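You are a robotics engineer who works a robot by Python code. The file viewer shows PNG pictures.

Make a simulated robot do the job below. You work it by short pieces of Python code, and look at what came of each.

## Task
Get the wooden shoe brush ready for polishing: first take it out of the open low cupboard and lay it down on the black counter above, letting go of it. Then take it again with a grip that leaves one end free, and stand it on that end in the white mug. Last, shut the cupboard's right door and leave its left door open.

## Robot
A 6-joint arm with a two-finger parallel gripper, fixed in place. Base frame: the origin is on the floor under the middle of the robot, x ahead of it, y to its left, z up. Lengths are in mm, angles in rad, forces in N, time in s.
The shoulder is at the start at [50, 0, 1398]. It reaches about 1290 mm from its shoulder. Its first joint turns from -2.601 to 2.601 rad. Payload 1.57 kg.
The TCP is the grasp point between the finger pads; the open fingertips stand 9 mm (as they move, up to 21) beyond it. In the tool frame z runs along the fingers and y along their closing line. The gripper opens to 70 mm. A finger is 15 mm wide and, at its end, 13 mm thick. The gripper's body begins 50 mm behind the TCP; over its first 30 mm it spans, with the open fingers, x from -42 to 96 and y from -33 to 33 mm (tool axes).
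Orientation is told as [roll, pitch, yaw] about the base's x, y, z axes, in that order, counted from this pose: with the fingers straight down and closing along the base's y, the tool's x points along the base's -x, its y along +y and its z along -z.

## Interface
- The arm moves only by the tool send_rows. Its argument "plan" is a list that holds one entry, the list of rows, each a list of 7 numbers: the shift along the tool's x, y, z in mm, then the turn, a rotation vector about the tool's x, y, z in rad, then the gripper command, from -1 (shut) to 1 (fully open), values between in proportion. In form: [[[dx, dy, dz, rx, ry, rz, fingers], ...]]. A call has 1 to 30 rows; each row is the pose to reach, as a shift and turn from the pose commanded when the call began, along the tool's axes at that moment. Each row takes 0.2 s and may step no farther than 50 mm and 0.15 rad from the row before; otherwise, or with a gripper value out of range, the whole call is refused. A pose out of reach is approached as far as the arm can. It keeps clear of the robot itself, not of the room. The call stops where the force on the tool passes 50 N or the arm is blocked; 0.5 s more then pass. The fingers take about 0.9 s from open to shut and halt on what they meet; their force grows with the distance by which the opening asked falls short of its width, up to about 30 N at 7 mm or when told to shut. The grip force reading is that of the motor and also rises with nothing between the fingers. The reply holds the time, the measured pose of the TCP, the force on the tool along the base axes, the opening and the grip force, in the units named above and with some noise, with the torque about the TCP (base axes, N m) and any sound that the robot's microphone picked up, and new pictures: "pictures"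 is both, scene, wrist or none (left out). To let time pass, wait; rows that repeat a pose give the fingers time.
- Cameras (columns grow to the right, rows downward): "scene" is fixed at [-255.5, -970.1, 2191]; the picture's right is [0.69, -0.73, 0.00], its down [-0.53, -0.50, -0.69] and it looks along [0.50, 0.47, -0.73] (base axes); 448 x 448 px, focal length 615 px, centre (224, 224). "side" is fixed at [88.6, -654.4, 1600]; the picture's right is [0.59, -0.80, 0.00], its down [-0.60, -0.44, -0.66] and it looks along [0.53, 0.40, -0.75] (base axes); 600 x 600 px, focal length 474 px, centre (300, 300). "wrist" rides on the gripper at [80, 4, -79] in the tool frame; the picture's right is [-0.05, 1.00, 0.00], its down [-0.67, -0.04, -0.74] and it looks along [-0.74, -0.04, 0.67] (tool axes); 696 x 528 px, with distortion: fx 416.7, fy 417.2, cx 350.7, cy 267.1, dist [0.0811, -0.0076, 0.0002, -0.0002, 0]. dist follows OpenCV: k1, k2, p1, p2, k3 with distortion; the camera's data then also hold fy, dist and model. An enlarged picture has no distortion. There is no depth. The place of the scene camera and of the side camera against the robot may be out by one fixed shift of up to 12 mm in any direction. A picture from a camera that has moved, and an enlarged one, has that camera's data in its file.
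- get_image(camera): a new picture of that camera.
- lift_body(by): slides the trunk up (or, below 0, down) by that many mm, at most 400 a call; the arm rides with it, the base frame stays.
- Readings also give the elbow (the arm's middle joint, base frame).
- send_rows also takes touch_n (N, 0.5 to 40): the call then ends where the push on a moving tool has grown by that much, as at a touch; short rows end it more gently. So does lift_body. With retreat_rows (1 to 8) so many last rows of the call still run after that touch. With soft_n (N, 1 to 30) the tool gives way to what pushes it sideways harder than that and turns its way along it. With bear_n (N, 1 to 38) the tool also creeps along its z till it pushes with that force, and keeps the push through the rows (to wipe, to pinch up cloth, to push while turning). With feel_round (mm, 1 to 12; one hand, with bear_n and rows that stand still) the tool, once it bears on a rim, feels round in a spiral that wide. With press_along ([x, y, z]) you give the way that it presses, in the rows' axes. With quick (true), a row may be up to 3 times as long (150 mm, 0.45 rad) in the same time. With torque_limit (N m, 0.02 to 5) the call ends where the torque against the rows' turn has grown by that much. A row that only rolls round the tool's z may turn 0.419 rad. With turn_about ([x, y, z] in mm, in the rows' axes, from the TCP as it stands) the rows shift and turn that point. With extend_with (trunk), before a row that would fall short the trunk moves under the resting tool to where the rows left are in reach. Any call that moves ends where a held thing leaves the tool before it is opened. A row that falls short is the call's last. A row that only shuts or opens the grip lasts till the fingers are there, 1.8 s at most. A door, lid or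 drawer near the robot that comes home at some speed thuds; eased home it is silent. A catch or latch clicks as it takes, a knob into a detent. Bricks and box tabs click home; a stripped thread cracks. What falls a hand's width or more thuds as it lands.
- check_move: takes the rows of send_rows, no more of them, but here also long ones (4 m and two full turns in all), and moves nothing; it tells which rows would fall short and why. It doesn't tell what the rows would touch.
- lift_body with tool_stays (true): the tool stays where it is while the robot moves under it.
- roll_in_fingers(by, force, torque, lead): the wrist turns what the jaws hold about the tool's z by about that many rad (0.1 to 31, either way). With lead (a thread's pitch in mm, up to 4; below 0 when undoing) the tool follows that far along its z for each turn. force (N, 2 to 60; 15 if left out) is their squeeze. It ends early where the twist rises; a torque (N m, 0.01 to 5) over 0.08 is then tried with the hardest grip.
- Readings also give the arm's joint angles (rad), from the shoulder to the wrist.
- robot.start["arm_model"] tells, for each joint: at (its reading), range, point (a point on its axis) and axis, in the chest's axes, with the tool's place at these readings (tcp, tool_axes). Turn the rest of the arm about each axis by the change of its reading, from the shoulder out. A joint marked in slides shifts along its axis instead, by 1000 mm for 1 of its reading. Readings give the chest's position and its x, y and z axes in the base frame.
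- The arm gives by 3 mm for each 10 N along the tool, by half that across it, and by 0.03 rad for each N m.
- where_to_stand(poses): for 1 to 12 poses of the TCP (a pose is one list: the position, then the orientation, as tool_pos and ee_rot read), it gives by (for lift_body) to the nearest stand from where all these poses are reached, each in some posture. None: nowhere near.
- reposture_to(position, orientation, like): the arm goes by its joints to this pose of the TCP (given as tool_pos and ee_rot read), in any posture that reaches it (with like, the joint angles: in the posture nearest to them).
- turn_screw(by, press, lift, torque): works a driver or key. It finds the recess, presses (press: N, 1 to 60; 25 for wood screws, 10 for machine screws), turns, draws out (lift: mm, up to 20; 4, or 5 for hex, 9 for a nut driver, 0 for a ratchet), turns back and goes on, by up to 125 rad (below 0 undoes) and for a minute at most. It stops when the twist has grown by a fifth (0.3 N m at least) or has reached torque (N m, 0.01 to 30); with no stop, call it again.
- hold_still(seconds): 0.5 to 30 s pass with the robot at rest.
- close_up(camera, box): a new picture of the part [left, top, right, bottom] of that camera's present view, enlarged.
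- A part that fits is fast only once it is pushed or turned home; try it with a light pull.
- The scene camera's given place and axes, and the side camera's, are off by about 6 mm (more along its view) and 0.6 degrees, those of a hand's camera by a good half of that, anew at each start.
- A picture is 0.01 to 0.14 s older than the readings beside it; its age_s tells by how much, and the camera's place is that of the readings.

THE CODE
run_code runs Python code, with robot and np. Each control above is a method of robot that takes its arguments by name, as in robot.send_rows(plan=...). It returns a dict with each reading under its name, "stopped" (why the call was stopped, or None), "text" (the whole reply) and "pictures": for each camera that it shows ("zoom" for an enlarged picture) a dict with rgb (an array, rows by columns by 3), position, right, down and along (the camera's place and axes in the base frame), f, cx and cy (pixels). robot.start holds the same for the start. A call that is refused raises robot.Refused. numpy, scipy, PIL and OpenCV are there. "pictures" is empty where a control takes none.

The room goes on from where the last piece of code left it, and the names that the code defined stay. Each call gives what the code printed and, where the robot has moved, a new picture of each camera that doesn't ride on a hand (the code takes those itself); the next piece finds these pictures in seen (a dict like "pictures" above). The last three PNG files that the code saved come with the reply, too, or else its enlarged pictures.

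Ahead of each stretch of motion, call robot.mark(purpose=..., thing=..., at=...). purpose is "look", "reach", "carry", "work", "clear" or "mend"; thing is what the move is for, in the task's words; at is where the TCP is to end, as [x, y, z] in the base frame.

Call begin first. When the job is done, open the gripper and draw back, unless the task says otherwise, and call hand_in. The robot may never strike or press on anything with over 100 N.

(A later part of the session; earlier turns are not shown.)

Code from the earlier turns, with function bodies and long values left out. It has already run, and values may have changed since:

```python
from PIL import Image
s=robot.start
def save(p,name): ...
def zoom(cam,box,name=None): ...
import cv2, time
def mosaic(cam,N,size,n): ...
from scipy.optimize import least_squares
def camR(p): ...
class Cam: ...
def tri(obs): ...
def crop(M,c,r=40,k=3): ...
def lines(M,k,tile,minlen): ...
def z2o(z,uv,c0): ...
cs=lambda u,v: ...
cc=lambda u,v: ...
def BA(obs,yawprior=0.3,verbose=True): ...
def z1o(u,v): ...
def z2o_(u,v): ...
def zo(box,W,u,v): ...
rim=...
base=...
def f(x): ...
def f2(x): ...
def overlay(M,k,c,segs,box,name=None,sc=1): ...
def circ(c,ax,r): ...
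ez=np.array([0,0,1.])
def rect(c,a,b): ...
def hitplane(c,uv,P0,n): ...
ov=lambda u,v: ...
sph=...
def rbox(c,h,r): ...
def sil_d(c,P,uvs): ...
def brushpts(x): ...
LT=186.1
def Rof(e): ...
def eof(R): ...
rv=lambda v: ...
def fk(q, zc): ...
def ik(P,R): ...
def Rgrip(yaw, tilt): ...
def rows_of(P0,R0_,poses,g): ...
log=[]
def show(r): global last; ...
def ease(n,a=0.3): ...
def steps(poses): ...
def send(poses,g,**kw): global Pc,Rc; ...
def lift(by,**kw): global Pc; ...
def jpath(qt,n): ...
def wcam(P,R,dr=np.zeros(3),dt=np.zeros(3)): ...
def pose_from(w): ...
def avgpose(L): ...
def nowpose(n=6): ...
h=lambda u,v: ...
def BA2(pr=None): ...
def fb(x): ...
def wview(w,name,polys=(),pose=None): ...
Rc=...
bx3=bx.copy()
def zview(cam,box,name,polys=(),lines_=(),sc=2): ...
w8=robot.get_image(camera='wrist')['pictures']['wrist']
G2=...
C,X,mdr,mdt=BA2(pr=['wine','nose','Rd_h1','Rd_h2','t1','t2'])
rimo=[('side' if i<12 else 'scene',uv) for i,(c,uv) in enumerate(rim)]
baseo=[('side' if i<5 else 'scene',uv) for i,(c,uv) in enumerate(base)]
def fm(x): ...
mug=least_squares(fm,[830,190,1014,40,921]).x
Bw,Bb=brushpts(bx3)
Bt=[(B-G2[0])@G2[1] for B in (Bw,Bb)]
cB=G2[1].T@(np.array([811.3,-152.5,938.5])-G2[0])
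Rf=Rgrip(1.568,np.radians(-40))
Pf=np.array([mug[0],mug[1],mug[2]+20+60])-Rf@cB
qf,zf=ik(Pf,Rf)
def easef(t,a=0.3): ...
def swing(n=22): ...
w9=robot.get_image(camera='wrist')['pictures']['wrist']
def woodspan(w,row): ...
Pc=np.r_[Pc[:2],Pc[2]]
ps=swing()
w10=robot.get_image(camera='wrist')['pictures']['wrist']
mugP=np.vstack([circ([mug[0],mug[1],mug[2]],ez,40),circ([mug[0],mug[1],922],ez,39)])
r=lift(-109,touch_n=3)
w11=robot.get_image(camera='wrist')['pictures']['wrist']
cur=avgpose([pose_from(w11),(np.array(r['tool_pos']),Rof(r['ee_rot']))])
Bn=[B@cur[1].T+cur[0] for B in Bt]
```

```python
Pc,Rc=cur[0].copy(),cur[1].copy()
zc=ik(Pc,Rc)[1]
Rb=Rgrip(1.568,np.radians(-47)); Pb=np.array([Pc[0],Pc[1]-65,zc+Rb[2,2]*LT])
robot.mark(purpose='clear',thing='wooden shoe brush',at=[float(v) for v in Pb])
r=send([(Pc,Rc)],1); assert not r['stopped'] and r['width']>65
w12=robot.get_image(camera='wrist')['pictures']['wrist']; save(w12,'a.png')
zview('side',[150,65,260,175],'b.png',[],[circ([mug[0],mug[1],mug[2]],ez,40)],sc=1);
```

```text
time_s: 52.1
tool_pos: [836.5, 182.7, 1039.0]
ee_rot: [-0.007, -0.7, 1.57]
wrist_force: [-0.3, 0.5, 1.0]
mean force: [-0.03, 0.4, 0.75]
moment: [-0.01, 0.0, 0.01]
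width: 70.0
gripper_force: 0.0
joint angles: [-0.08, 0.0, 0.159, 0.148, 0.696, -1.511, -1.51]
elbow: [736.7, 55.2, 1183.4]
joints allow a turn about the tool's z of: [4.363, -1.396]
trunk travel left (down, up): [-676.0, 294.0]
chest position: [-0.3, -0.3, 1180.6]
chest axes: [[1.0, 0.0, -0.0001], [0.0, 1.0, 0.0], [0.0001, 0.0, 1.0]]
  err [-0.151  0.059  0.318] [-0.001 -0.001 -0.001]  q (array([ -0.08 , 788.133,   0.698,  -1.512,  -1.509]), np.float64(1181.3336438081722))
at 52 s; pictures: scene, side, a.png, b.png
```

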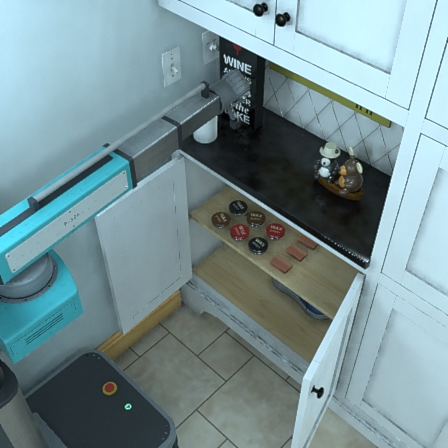

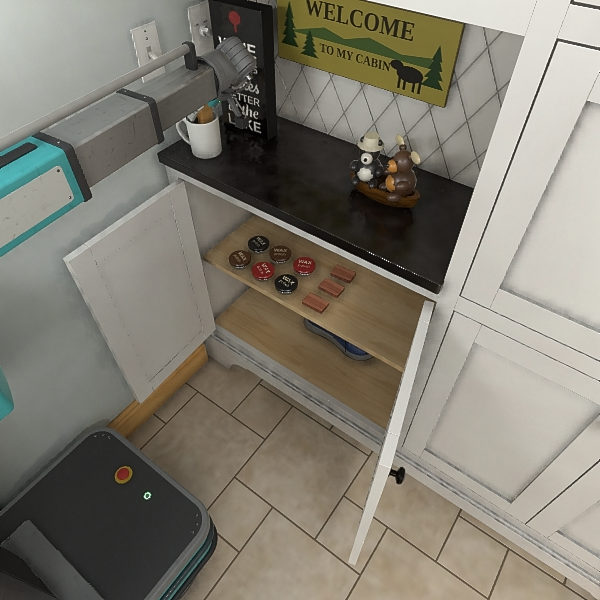

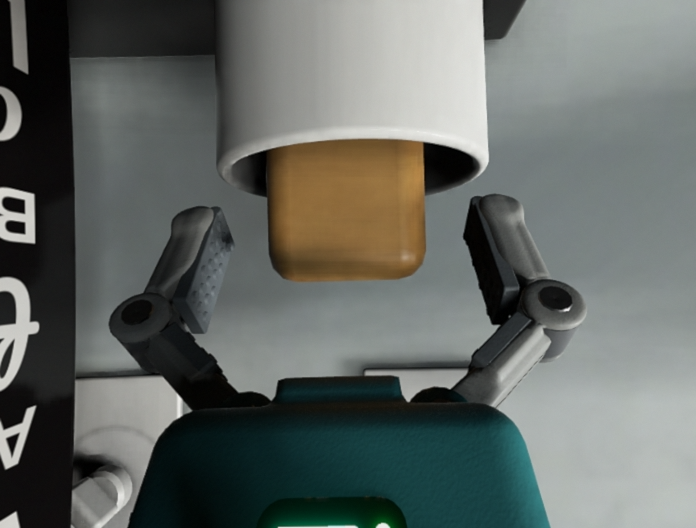

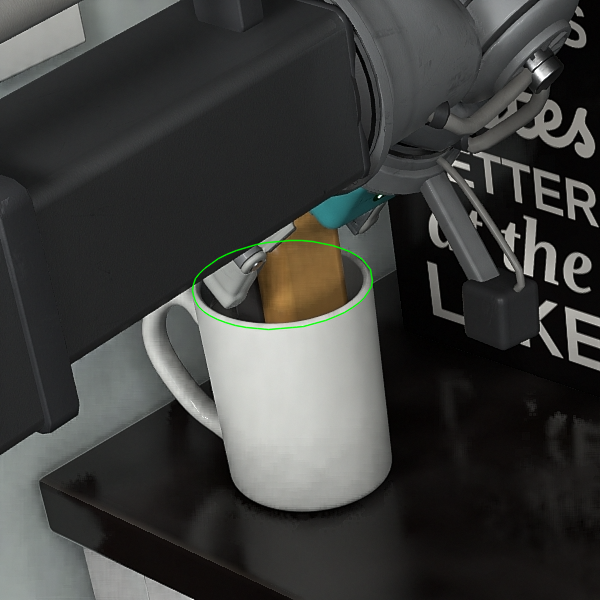

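```python
HG=np.array([770.5,-497.5]); TH0=np.radians(105.0); RHO=275; TILT=np.radians(55); ZW=936.
tipP=np.vstack([rbox([0,0,3],[7.5,12,17],4),rbox([0,0,5],[7.5,3,16],1)])
def grid(lo,hi,n=7): return np.array(np.meshgrid(*[np.linspace(a,b,n) for a,b in zip(lo,hi)])).reshape(3,-1).T
parts={'knuckle':np.vstack([circ([x,y,-14],[1,0,0],7) for x in(-8,8) for y in(-11,11)]),'link':grid([-8,-20,-50],[8,20,-25]),'body':grid([-24,-33,-90],[24,33,-50]),'box':grid([-42,-20,-105],[-20,20,-55]),
 'ring':np.vstack([circ([0,0,z],ez,38) for z in range(-150,-75,10)]),'cam':grid([62,-14,-102],[100,20,-62]),'wrist':sph*55+[0,0,-186]}
def dn(th): return np.array([-np.sin(th),np.cos(th),0]),np.array([-np.cos(th),-np.sin(th),0])
def doorpose(th,gap=0):
    R=Rgrip(np.radians(50)*max(th,0)/TH0,-TILT); d,n=dn(th)
    P=np.r_[HG,0]+RHO*d-(R[:,2]*16@d)*d+n*(gap-((tipP@R.T)@n).min()); P[2]=ZW+R[2,2]*LT
    return P,R
def boxd(Q,lo,hi): return np.linalg.norm(np.maximum(0,np.maximum(np.array(lo)-Q,Q-np.array(hi))),axis=1).min()
for thd,gap in ((105,25),(105,0),(90,0),(75,0),(60,0),(45,0),(35,0),(25,0),(10,0),(0,0),(0,-4)):
    th=np.radians(thd); P,R=doorpose(th,gap); d,n=dn(th); o={}
    for k,Q in parts.items():
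        Wd=Q@R.T+P; L=np.c_[(Wd-np.r_[HG,0])@d,(Wd-np.r_[HG,0])@n,Wd[:,2]]
        o[k]=int(min(boxd(L,[0,-20,205],[373,0,851]),boxd(L,[320,0,741],[357,32,777]),boxd(Wd,[752,-500,888],[1100,300,921])))
    print(thd,gap,P.round(0),ik(P,R)[0],o)
Pd0,Rd0=doorpose(TH0,25)
def transit(n=24):
    zc=ik(Pc,Rc)[1]; e=eof(Rc)
    cp=np.array([Pc[:2],Pc[:2]+[0,-260],Pd0[:2]+[130,220],Pd0[:2]]); uu=np.linspace(0,1,1001)[:,None]
    Bz=(1-uu)**3*cp[0]+3*uu*(1-uu)**2*cp[1]+3*uu**2*(1-uu)*cp[2]+uu**3*cp[3]; sl=np.r_[0,np.cumsum(np.linalg.norm(np.diff(Bz,axis=0),axis=1))]; sl/=sl[-1]
    out=[]
    for t in ease(n,0.25):
        R=Rof([e[0]*(1-t),e[1]+(-TILT-e[1])*t,e[2]+(np.radians(50)-e[2])*t]); out.append((np.array([np.interp(t,sl,Bz[:,0]),np.interp(t,sl,Bz[:,1]),zc+R[2,2]*LT]),R))
    return out
Dp=lambda th:np.array([np.r_[HG,0]+dn(th)[0]*a+[0,0,z] for a,z in ((0,850),(372,850),(372,208),(0,208),(0,850))])
zview('scene',[260,255,420,448],'a.png',[],[Dp(TH0)]);
```

```text
105 25 [ 506. -614.  829.] [  1.115 813.818   0.917  -1.909  -1.819] {'knuckle': 32, 'link': 36, 'body': 40, 'box': 53, 'ring': 56, 'cam': 58, 'wrist': 106}
105 0 [ 499. -590.  829.] [  1.109 789.303   0.919  -1.904  -1.815] {'knuckle': 7, 'link': 11, 'body': 17, 'box': 34, 'ring': 33, 'cam': 39, 'wrist': 86}
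90 0 [ 486. -518.  829.] [  1.089 700.758   0.943  -1.788  -1.726] {'knuckle': 10, 'link': 16, 'body': 24, 'box': 38, 'ring': 43, 'cam': 46, 'wrist': 97}
75 0 [ 491. -444.  829.] [  1.032 620.673   0.958  -1.64   -1.62 ] {'knuckle': 12, 'link': 20, 'body': 31, 'box': 42, 'ring': 53, 'cam': 55, 'wrist': 107}
60 0 [ 516. -375.  829.] [  0.932 557.46    0.955  -1.456  -1.49 ] {'knuckle': 15, 'link': 24, 'body': 36, 'box': 47, 'ring': 61, 'cam': 63, 'wrist': 118}
45 0 [ 557. -314.  829.] [  0.79  520.201   0.919  -1.241  -1.329] {'knuckle': 16, 'link': 27, 'body': 42, 'box': 51, 'ring': 69, 'cam': 70, 'wrist': 127}
35 0 [ 593. -281.  829.] [  0.684 513.189   0.869  -1.093  -1.2  ] {'knuckle': 18, 'link': 29, 'body': 44, 'box': 53, 'ring': 73, 'cam': 74, 'wrist': 131}
25 0 [ 634. -254.  829.] [  0.581 520.632   0.792  -0.955  -1.053] {'knuckle': 19, 'link': 31, 'body': 48, 'box': 55, 'ring': 77, 'cam': 78, 'wrist': 134}
10 0 [ 702. -229.  829.] [  0.45  555.499   0.628  -0.788  -0.799] {'knuckle': 21, 'link': 35, 'body': 52, 'box': 58, 'ring': 82, 'cam': 83, 'wrist': 137}
0 0 [ 749. -222.  829.] [  0.386 590.824   0.493  -0.709  -0.616] {'knuckle': 22, 'link': 36, 'body': 31, 'box': 23, 'ring': 46, 'cam': 87, 'wrist': 100}
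0 -4 [ 753. -222.  829.] [  0.383 594.532   0.49   -0.708  -0.612] {'knuckle': 18, 'link': 32, 'body': 27, 'box': 19, 'ring': 42, 'cam': 84, 'wrist': 96}
at 52 s; pictures: a.png
```

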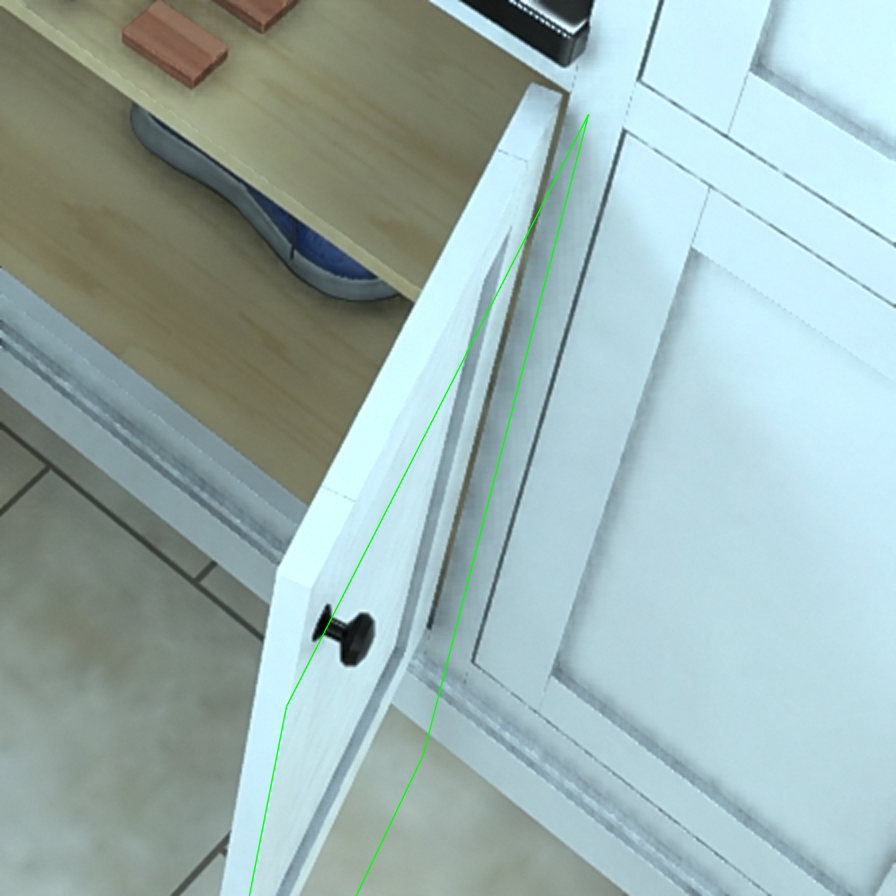

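```python
ps=transit(26); print(steps(ps)); print([p[0].round(0) for p in ps[:8]])
g=list(np.interp(np.arange(26),[0,10,20,25],[1,1,-1,-1]))
robot.mark(purpose='reach',thing="cupboard's right door",at=[float(v) for v in Pd0])
r=send(ps,g)
w13=robot.get_image(camera='wrist')['pictures']['wrist']; save(w13,'c.png')
zview('scene',[240,255,433,448],'a.png',[],[Dp(TH0)])
zview('side',[150,65,260,175],'b.png',[],[circ([mug[0],mug[1],mug[2]],ez,40)],sc=1);
```

```text
(np.float64(41.03379327374362), 0.034776085410657395)
[array([ 837.,  178., 1039.]), array([ 836.,  163., 1039.]), array([ 835.,  140., 1040.]), array([ 832.,  110., 1041.]), array([ 826.,   74., 1043.]), array([ 818.,   35., 1044.]), array([ 808.,   -5., 1046.]), array([ 796.,  -44., 1047.])]
time_s: 57.9
tool_pos: [506.9, -615.0, 1074.2]
ee_rot: [0.001, -0.96, 0.869]
wrist_force: [-0.1, -0.2, 0.1]
moment: [0.05, -0.04, 0.03]
width: 0.0
gripper_force: 24.1
joint angles: [1.115, 0.0, 0.171, 0.162, 0.918, -1.908, -1.817]
elbow: [365.1, -642.4, 1179.7]
joints allow a turn about the tool's z of: [1.396, -1.047]
trunk travel left (down, up): [-676.0, 294.0]
chest position: [-0.5, -0.3, 1180.6]
chest axes: [[1.0, 0.0, 0.0], [0.0, 1.0, 0.0], [0.0, 0.0, 1.0]]
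  err [ 0.961 -0.854  0.05 ] [ 0.     0.    -0.003]  q (array([  1.114, 814.67 ,   0.918,  -1.906,  -1.817]), np.float64(1180.9320160420539))
at 58 s; pictures: scene, side, c.png, a.png, b.png
```

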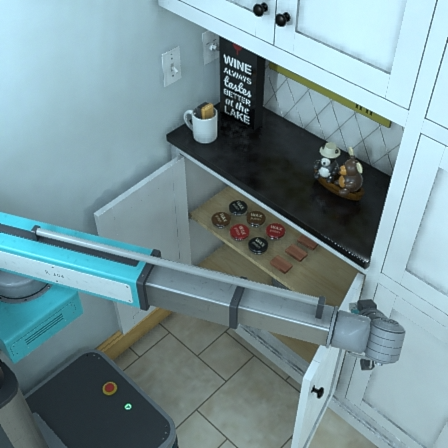

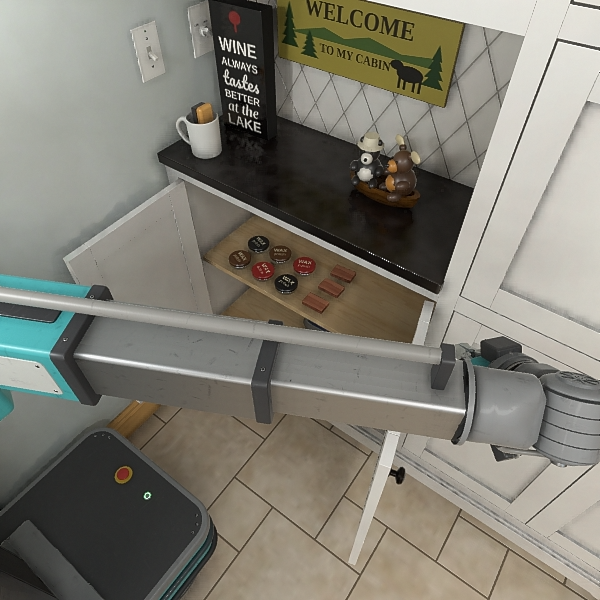

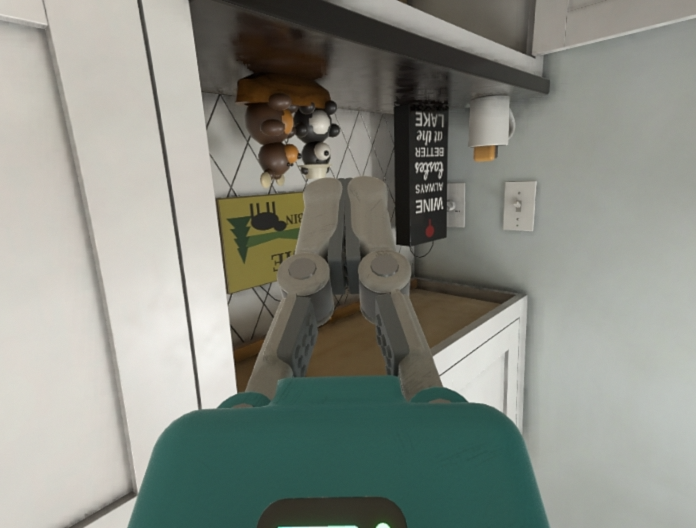

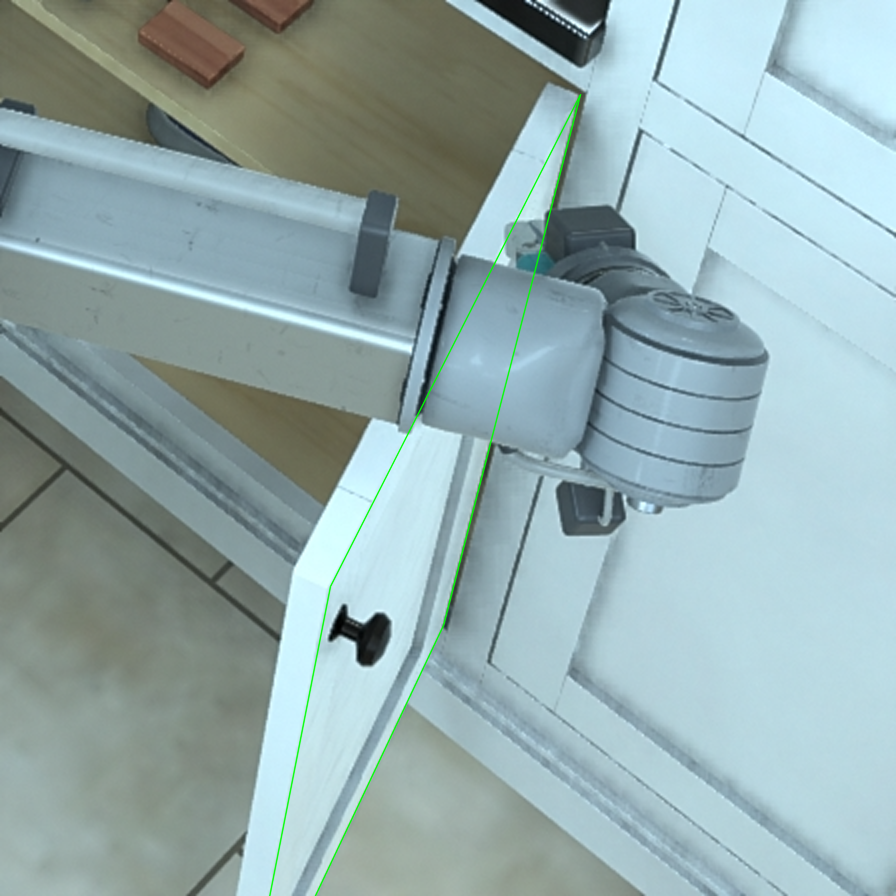

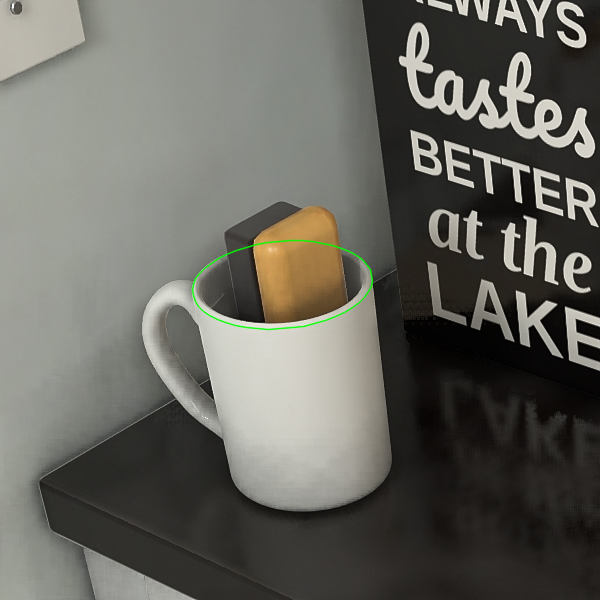

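```python
robot.mark(purpose='reach',thing="cupboard's right door",at=[float(v) for v in Pd0])
r=lift(Pd0[2]-Pc[2]); assert not r['stopped']
w14=robot.get_image(camera='wrist')['pictures']['wrist']; save(w14,'c.png')
TH1=np.radians(2.5); Ltot=25+RHO*(TH0-TH1)
tt=(np.arange(30)+.5)/30; v=np.interp(tt,[0,0.12,0.3,0.62,1],[0.15,0.42,1,1,0.1]); sv=np.cumsum(v)/v.sum()*Ltot
ps=[doorpose(TH0,25-x) if x<25 else doorpose(TH0-(x-25)/RHO) for x in sv]; print(steps(ps),np.diff(np.r_[0,sv]).round(0))
robot.mark(purpose='work',thing="cupboard's right door",at=[float(v) for v in doorpose(0)[0]])
r=send(ps,-1)
w15=robot.get_image(camera='wrist')['pictures']['wrist']; save(w15,'b.png')
zview('side',[230,200,470,440],'a.png',[],[Dp(TH1)]);
```

```text
time_s: 61.0
tool_pos: [507.4, -613.8, 829.3]
ee_rot: [0.001, -0.962, 0.869]
wrist_force: [-0.3, -0.6, 0.3]
moment: [0.02, -0.01, -0.02]
width: 0.0
gripper_force: 24.4
joint angles: [1.115, 0.0, 0.171, 0.162, 0.92, -1.908, -1.817]
elbow: [364.3, -641.4, 936.3]
trunk travel left (down, up): [-431.0, 539.0]
chest position: [0.1, -1.0, 935.8]
chest axes: [[1.0, 0.0, 0.0], [0.0, 1.0, 0.0], [0.0, 0.0, 1.0]]
  err [1.461 0.346 0.043] [ 0.002 -0.001 -0.003]  q (array([  1.113, 813.899,   0.92 ,  -1.906,  -1.815]), np.float64(935.7268998320915))
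(np.float64(25.577381023054844), 0.04317492481193446) [ 5.  7.  8. 10. 13. 16. 18. 21. 24. 25. 25. 25. 25. 25. 25. 25. 25. 25. 25. 23. 21. 19. 17. 15. 13. 11.  9.  7.  5.  3.]
time_s: 67.2
tool_pos: [738.2, -223.6, 829.4]
ee_rot: [0.0, -0.957, 0.023]
wrist_force: [-0.6, 0.2, -0.6]
moment: [0.0, 0.0, 0.04]
width: 0.0
gripper_force: 24.3
joint angles: [0.4, 0.0, 0.054, 0.047, 0.527, -0.73, -0.661]
elbow: [496.1, -185.0, 937.0]
joints allow a turn about the tool's z of: [3.665, -2.269]
trunk travel left (down, up): [-431.0, 539.0]
chest position: [-0.6, 1.3, 937.1]
chest axes: [[1.0, 0.0, -0.0002], [0.0, 1.0, 0.0], [0.0002, 0.0, 1.0]]
heard: click
  err [ 0.836 -0.215  0.143] [-0.     0.003  0.002]  q (array([  0.4  , 582.57 ,   0.527,  -0.73 ,  -0.663]), np.float64(936.5889430806828))
at 67 s; pictures: scene, side, c.png, b.png, a.png
```

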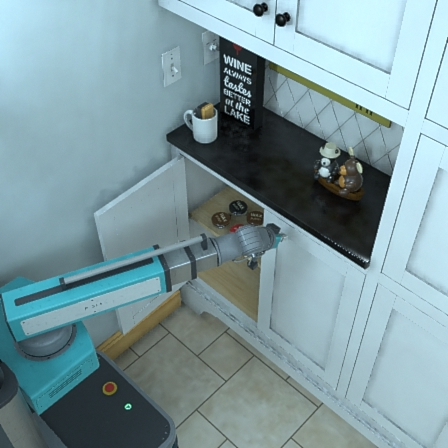

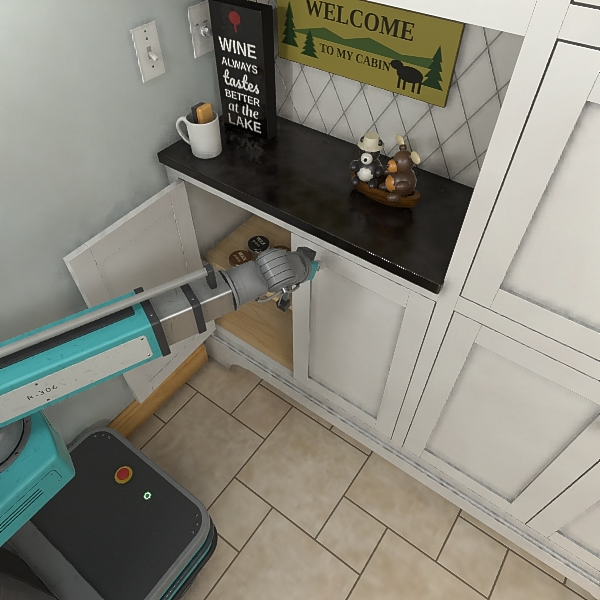

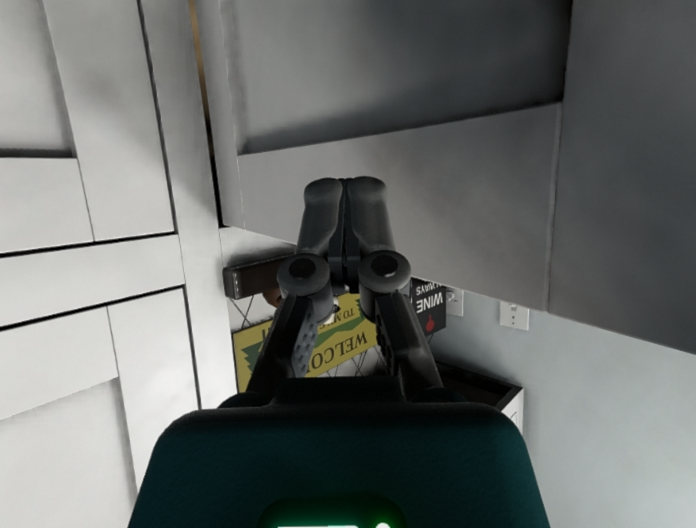

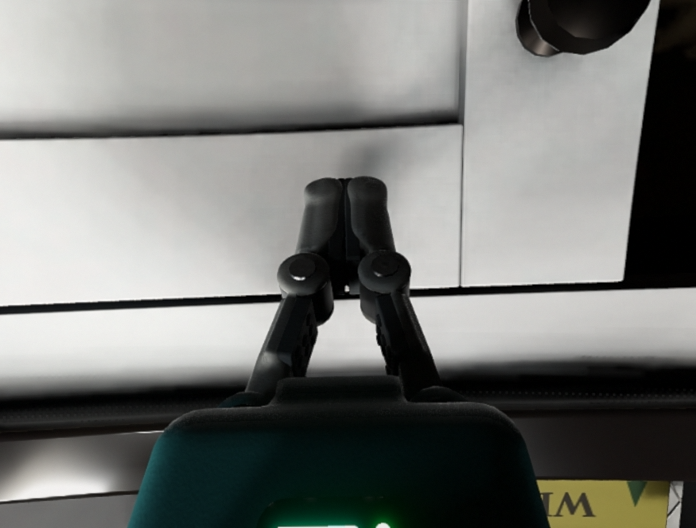

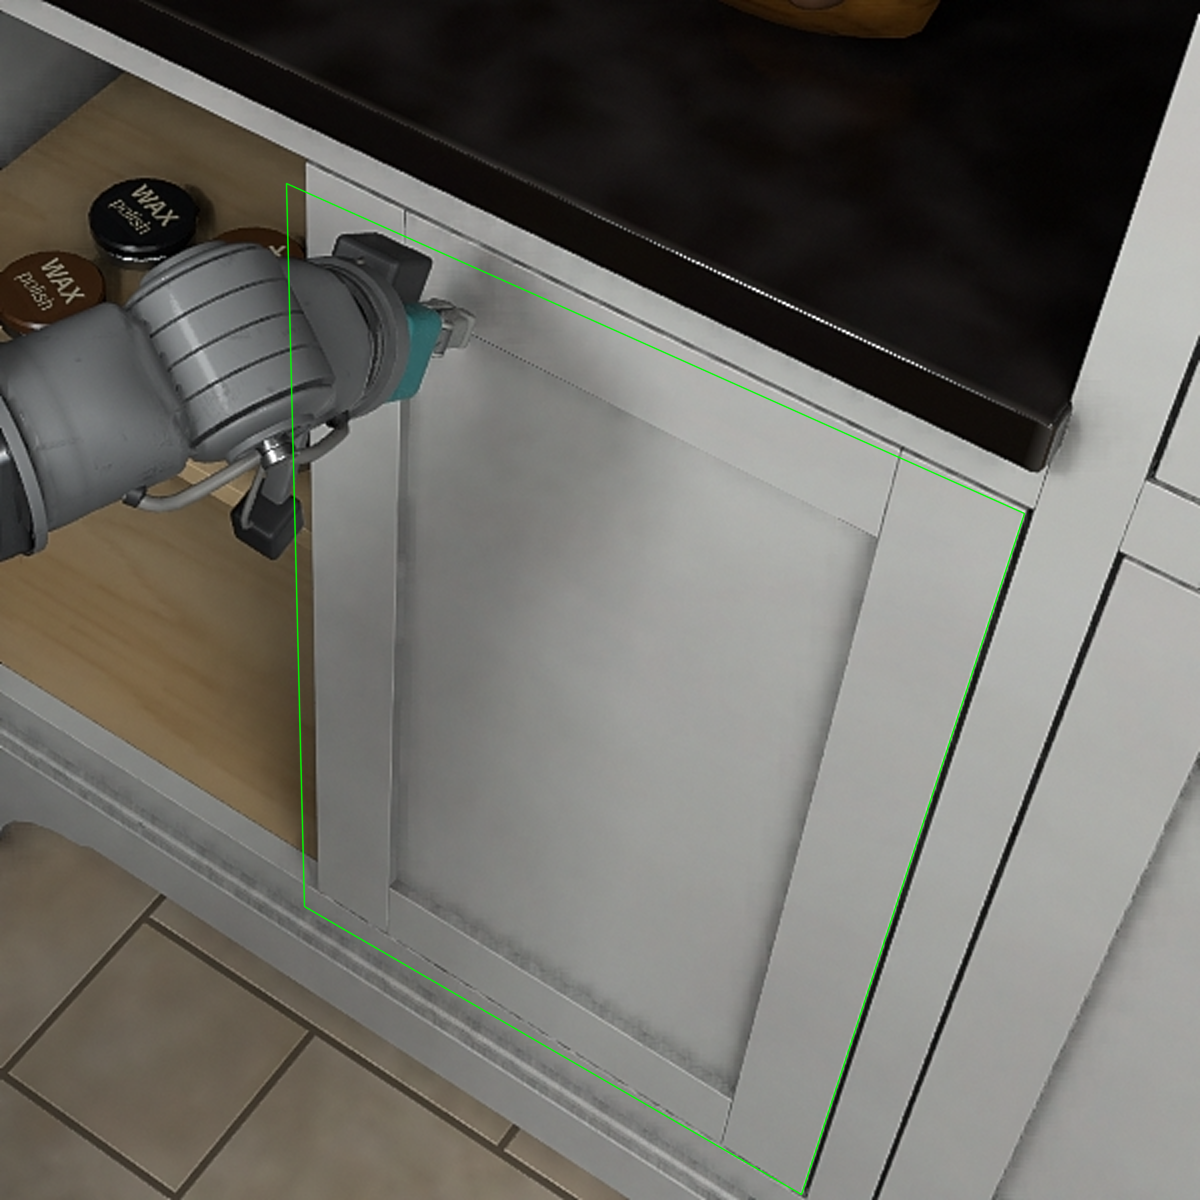

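```python
Pe=Pc+[-95,0,0]
ps=[(Pc+(Pe-Pc)*t,Rc) for t in ease(8)]; print(ik(*ps[-1]))
robot.mark(purpose='clear',thing="cupboard's right door",at=[float(v) for v in Pe])
r=send(ps,[-1,-0.5,0.2,1,1,1,1,1])
zview('side',[230,200,470,440],'a.png',[],[Dp(0)])
zview('scene',[165,85,245,165],'b.png',[],[circ([mug[0],mug[1],mug[2]],ez,40)])
now=robot.get_image(camera='side')['pictures']['side']['rgb']
Image.fromarray(np.hstack([s['pictures']['side']['rgb'],now,cv2.absdiff(now,s['pictures']['side']['rgb'])])).save('c.png')
print([ (l['time_s'],l.get('heard')) for l in log if l.get('heard')])
```

```text
(array([  0.475, 495.165,   0.596,  -0.766,  -0.755]), np.float64(936.0))
time_s: 69.3
tool_pos: [642.3, -224.1, 830.1]
ee_rot: [0.0, -0.957, 0.021]
wrist_force: [0.7, 0.1, 0.6]
moment: [-0.01, -0.02, 0.01]
width: 70.0
gripper_force: 0.1
joint angles: [0.475, 0.0, 0.01, 0.003, 0.595, -0.77, -0.756]
elbow: [399.9, -180.4, 937.6]
joints allow a turn about the tool's z of: [3.665, -2.269]
trunk travel left (down, up): [-431.0, 539.0]
chest position: [-0.8, 1.3, 937.1]
chest axes: [[1.0, 0.0, -0.0001], [0.0, 1.0, 0.0], [0.0001, 0.0, 1.0]]
  err [-0.064 -0.715  0.843] [-0.     0.003  0.   ]  q (array([  0.476, 495.727,   0.595,  -0.769,  -0.755]), np.float64(937.2889430806829))
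[(67.2, 'click')]
at 69 s; pictures: scene, side, a.png, b.png, c.png
```

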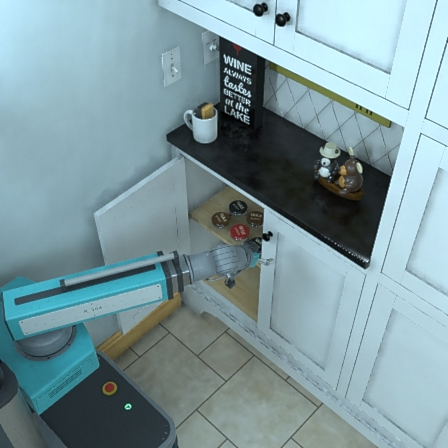

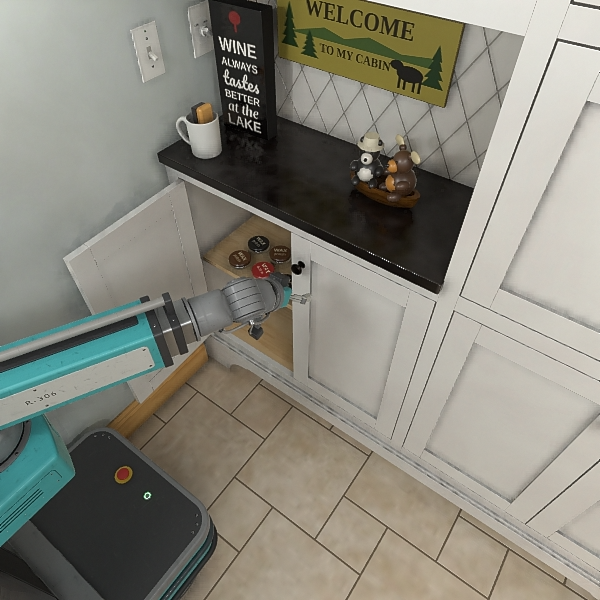

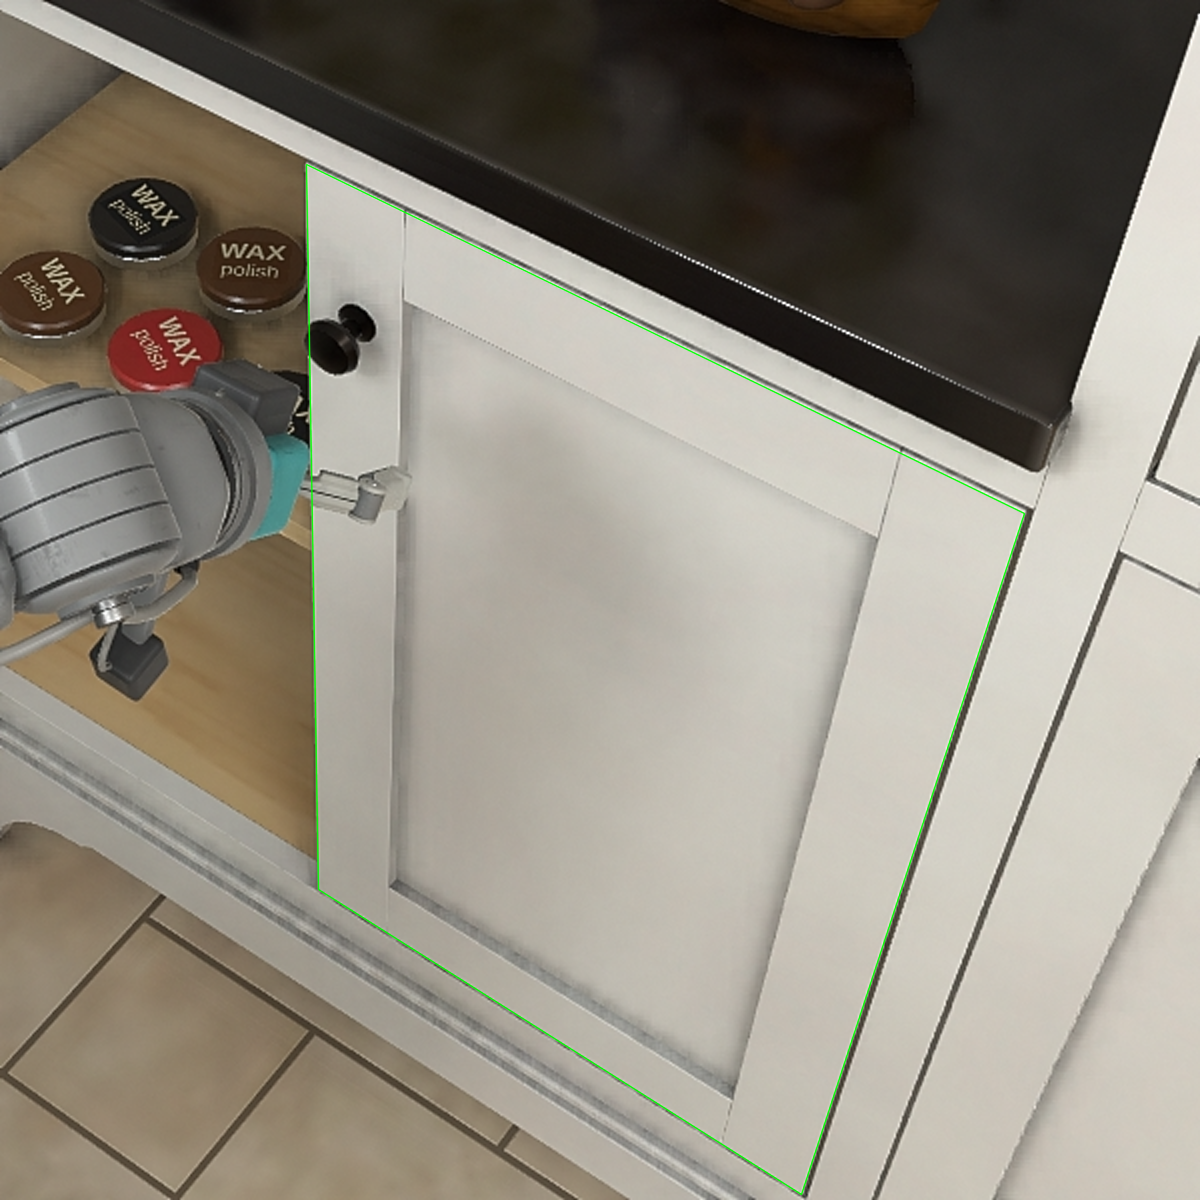

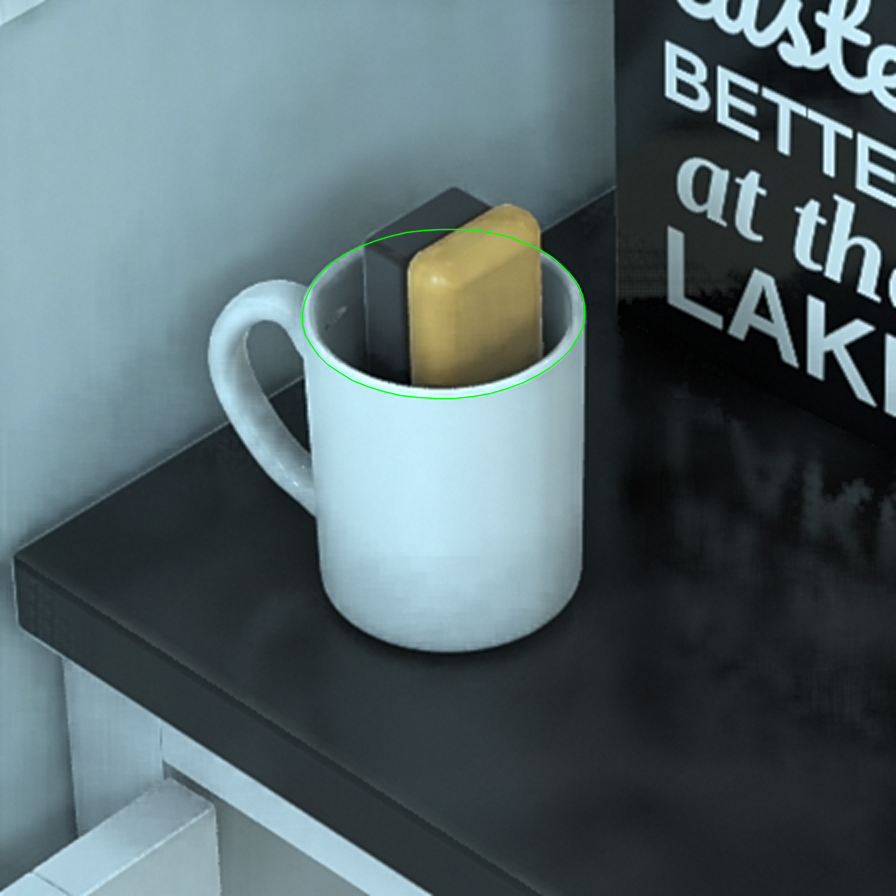

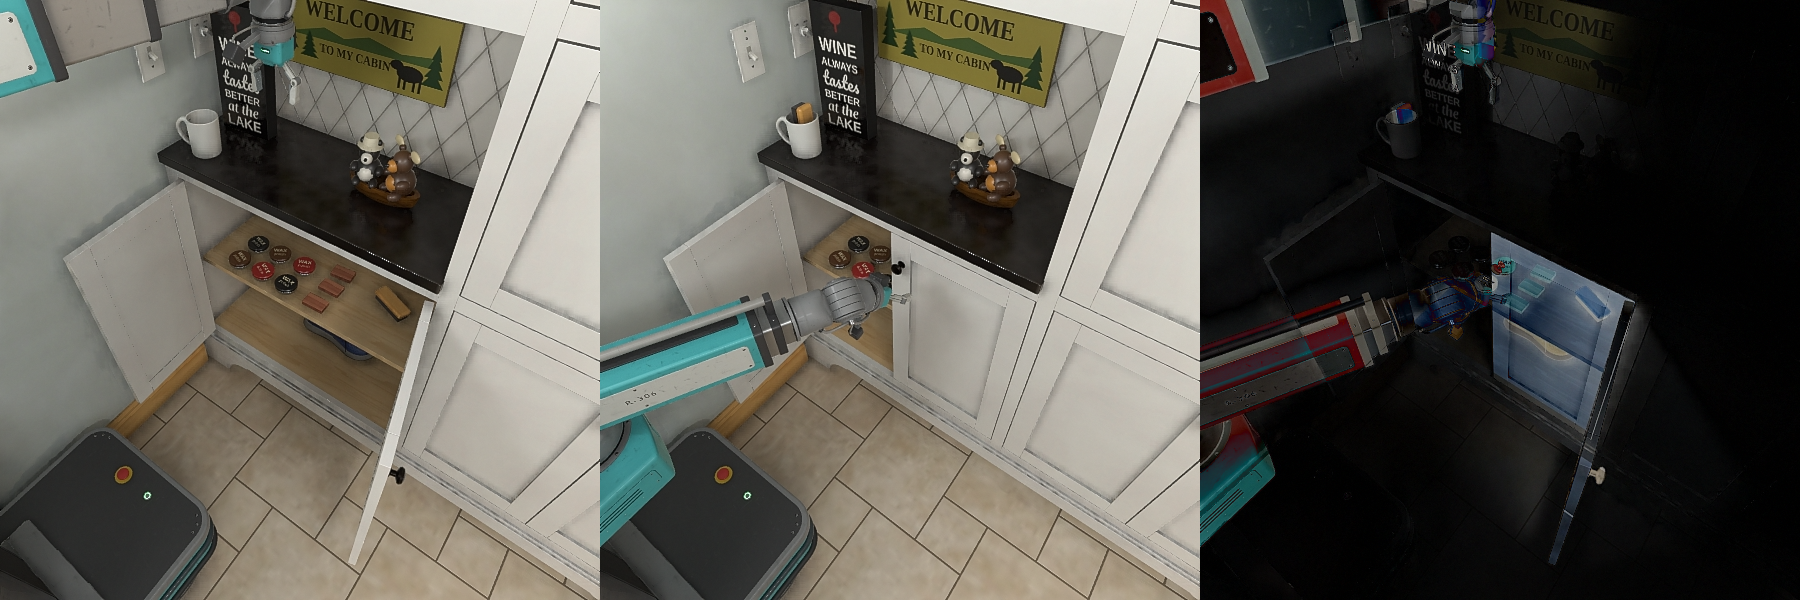

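Request:
hand_in()

```text
Handed in.
```

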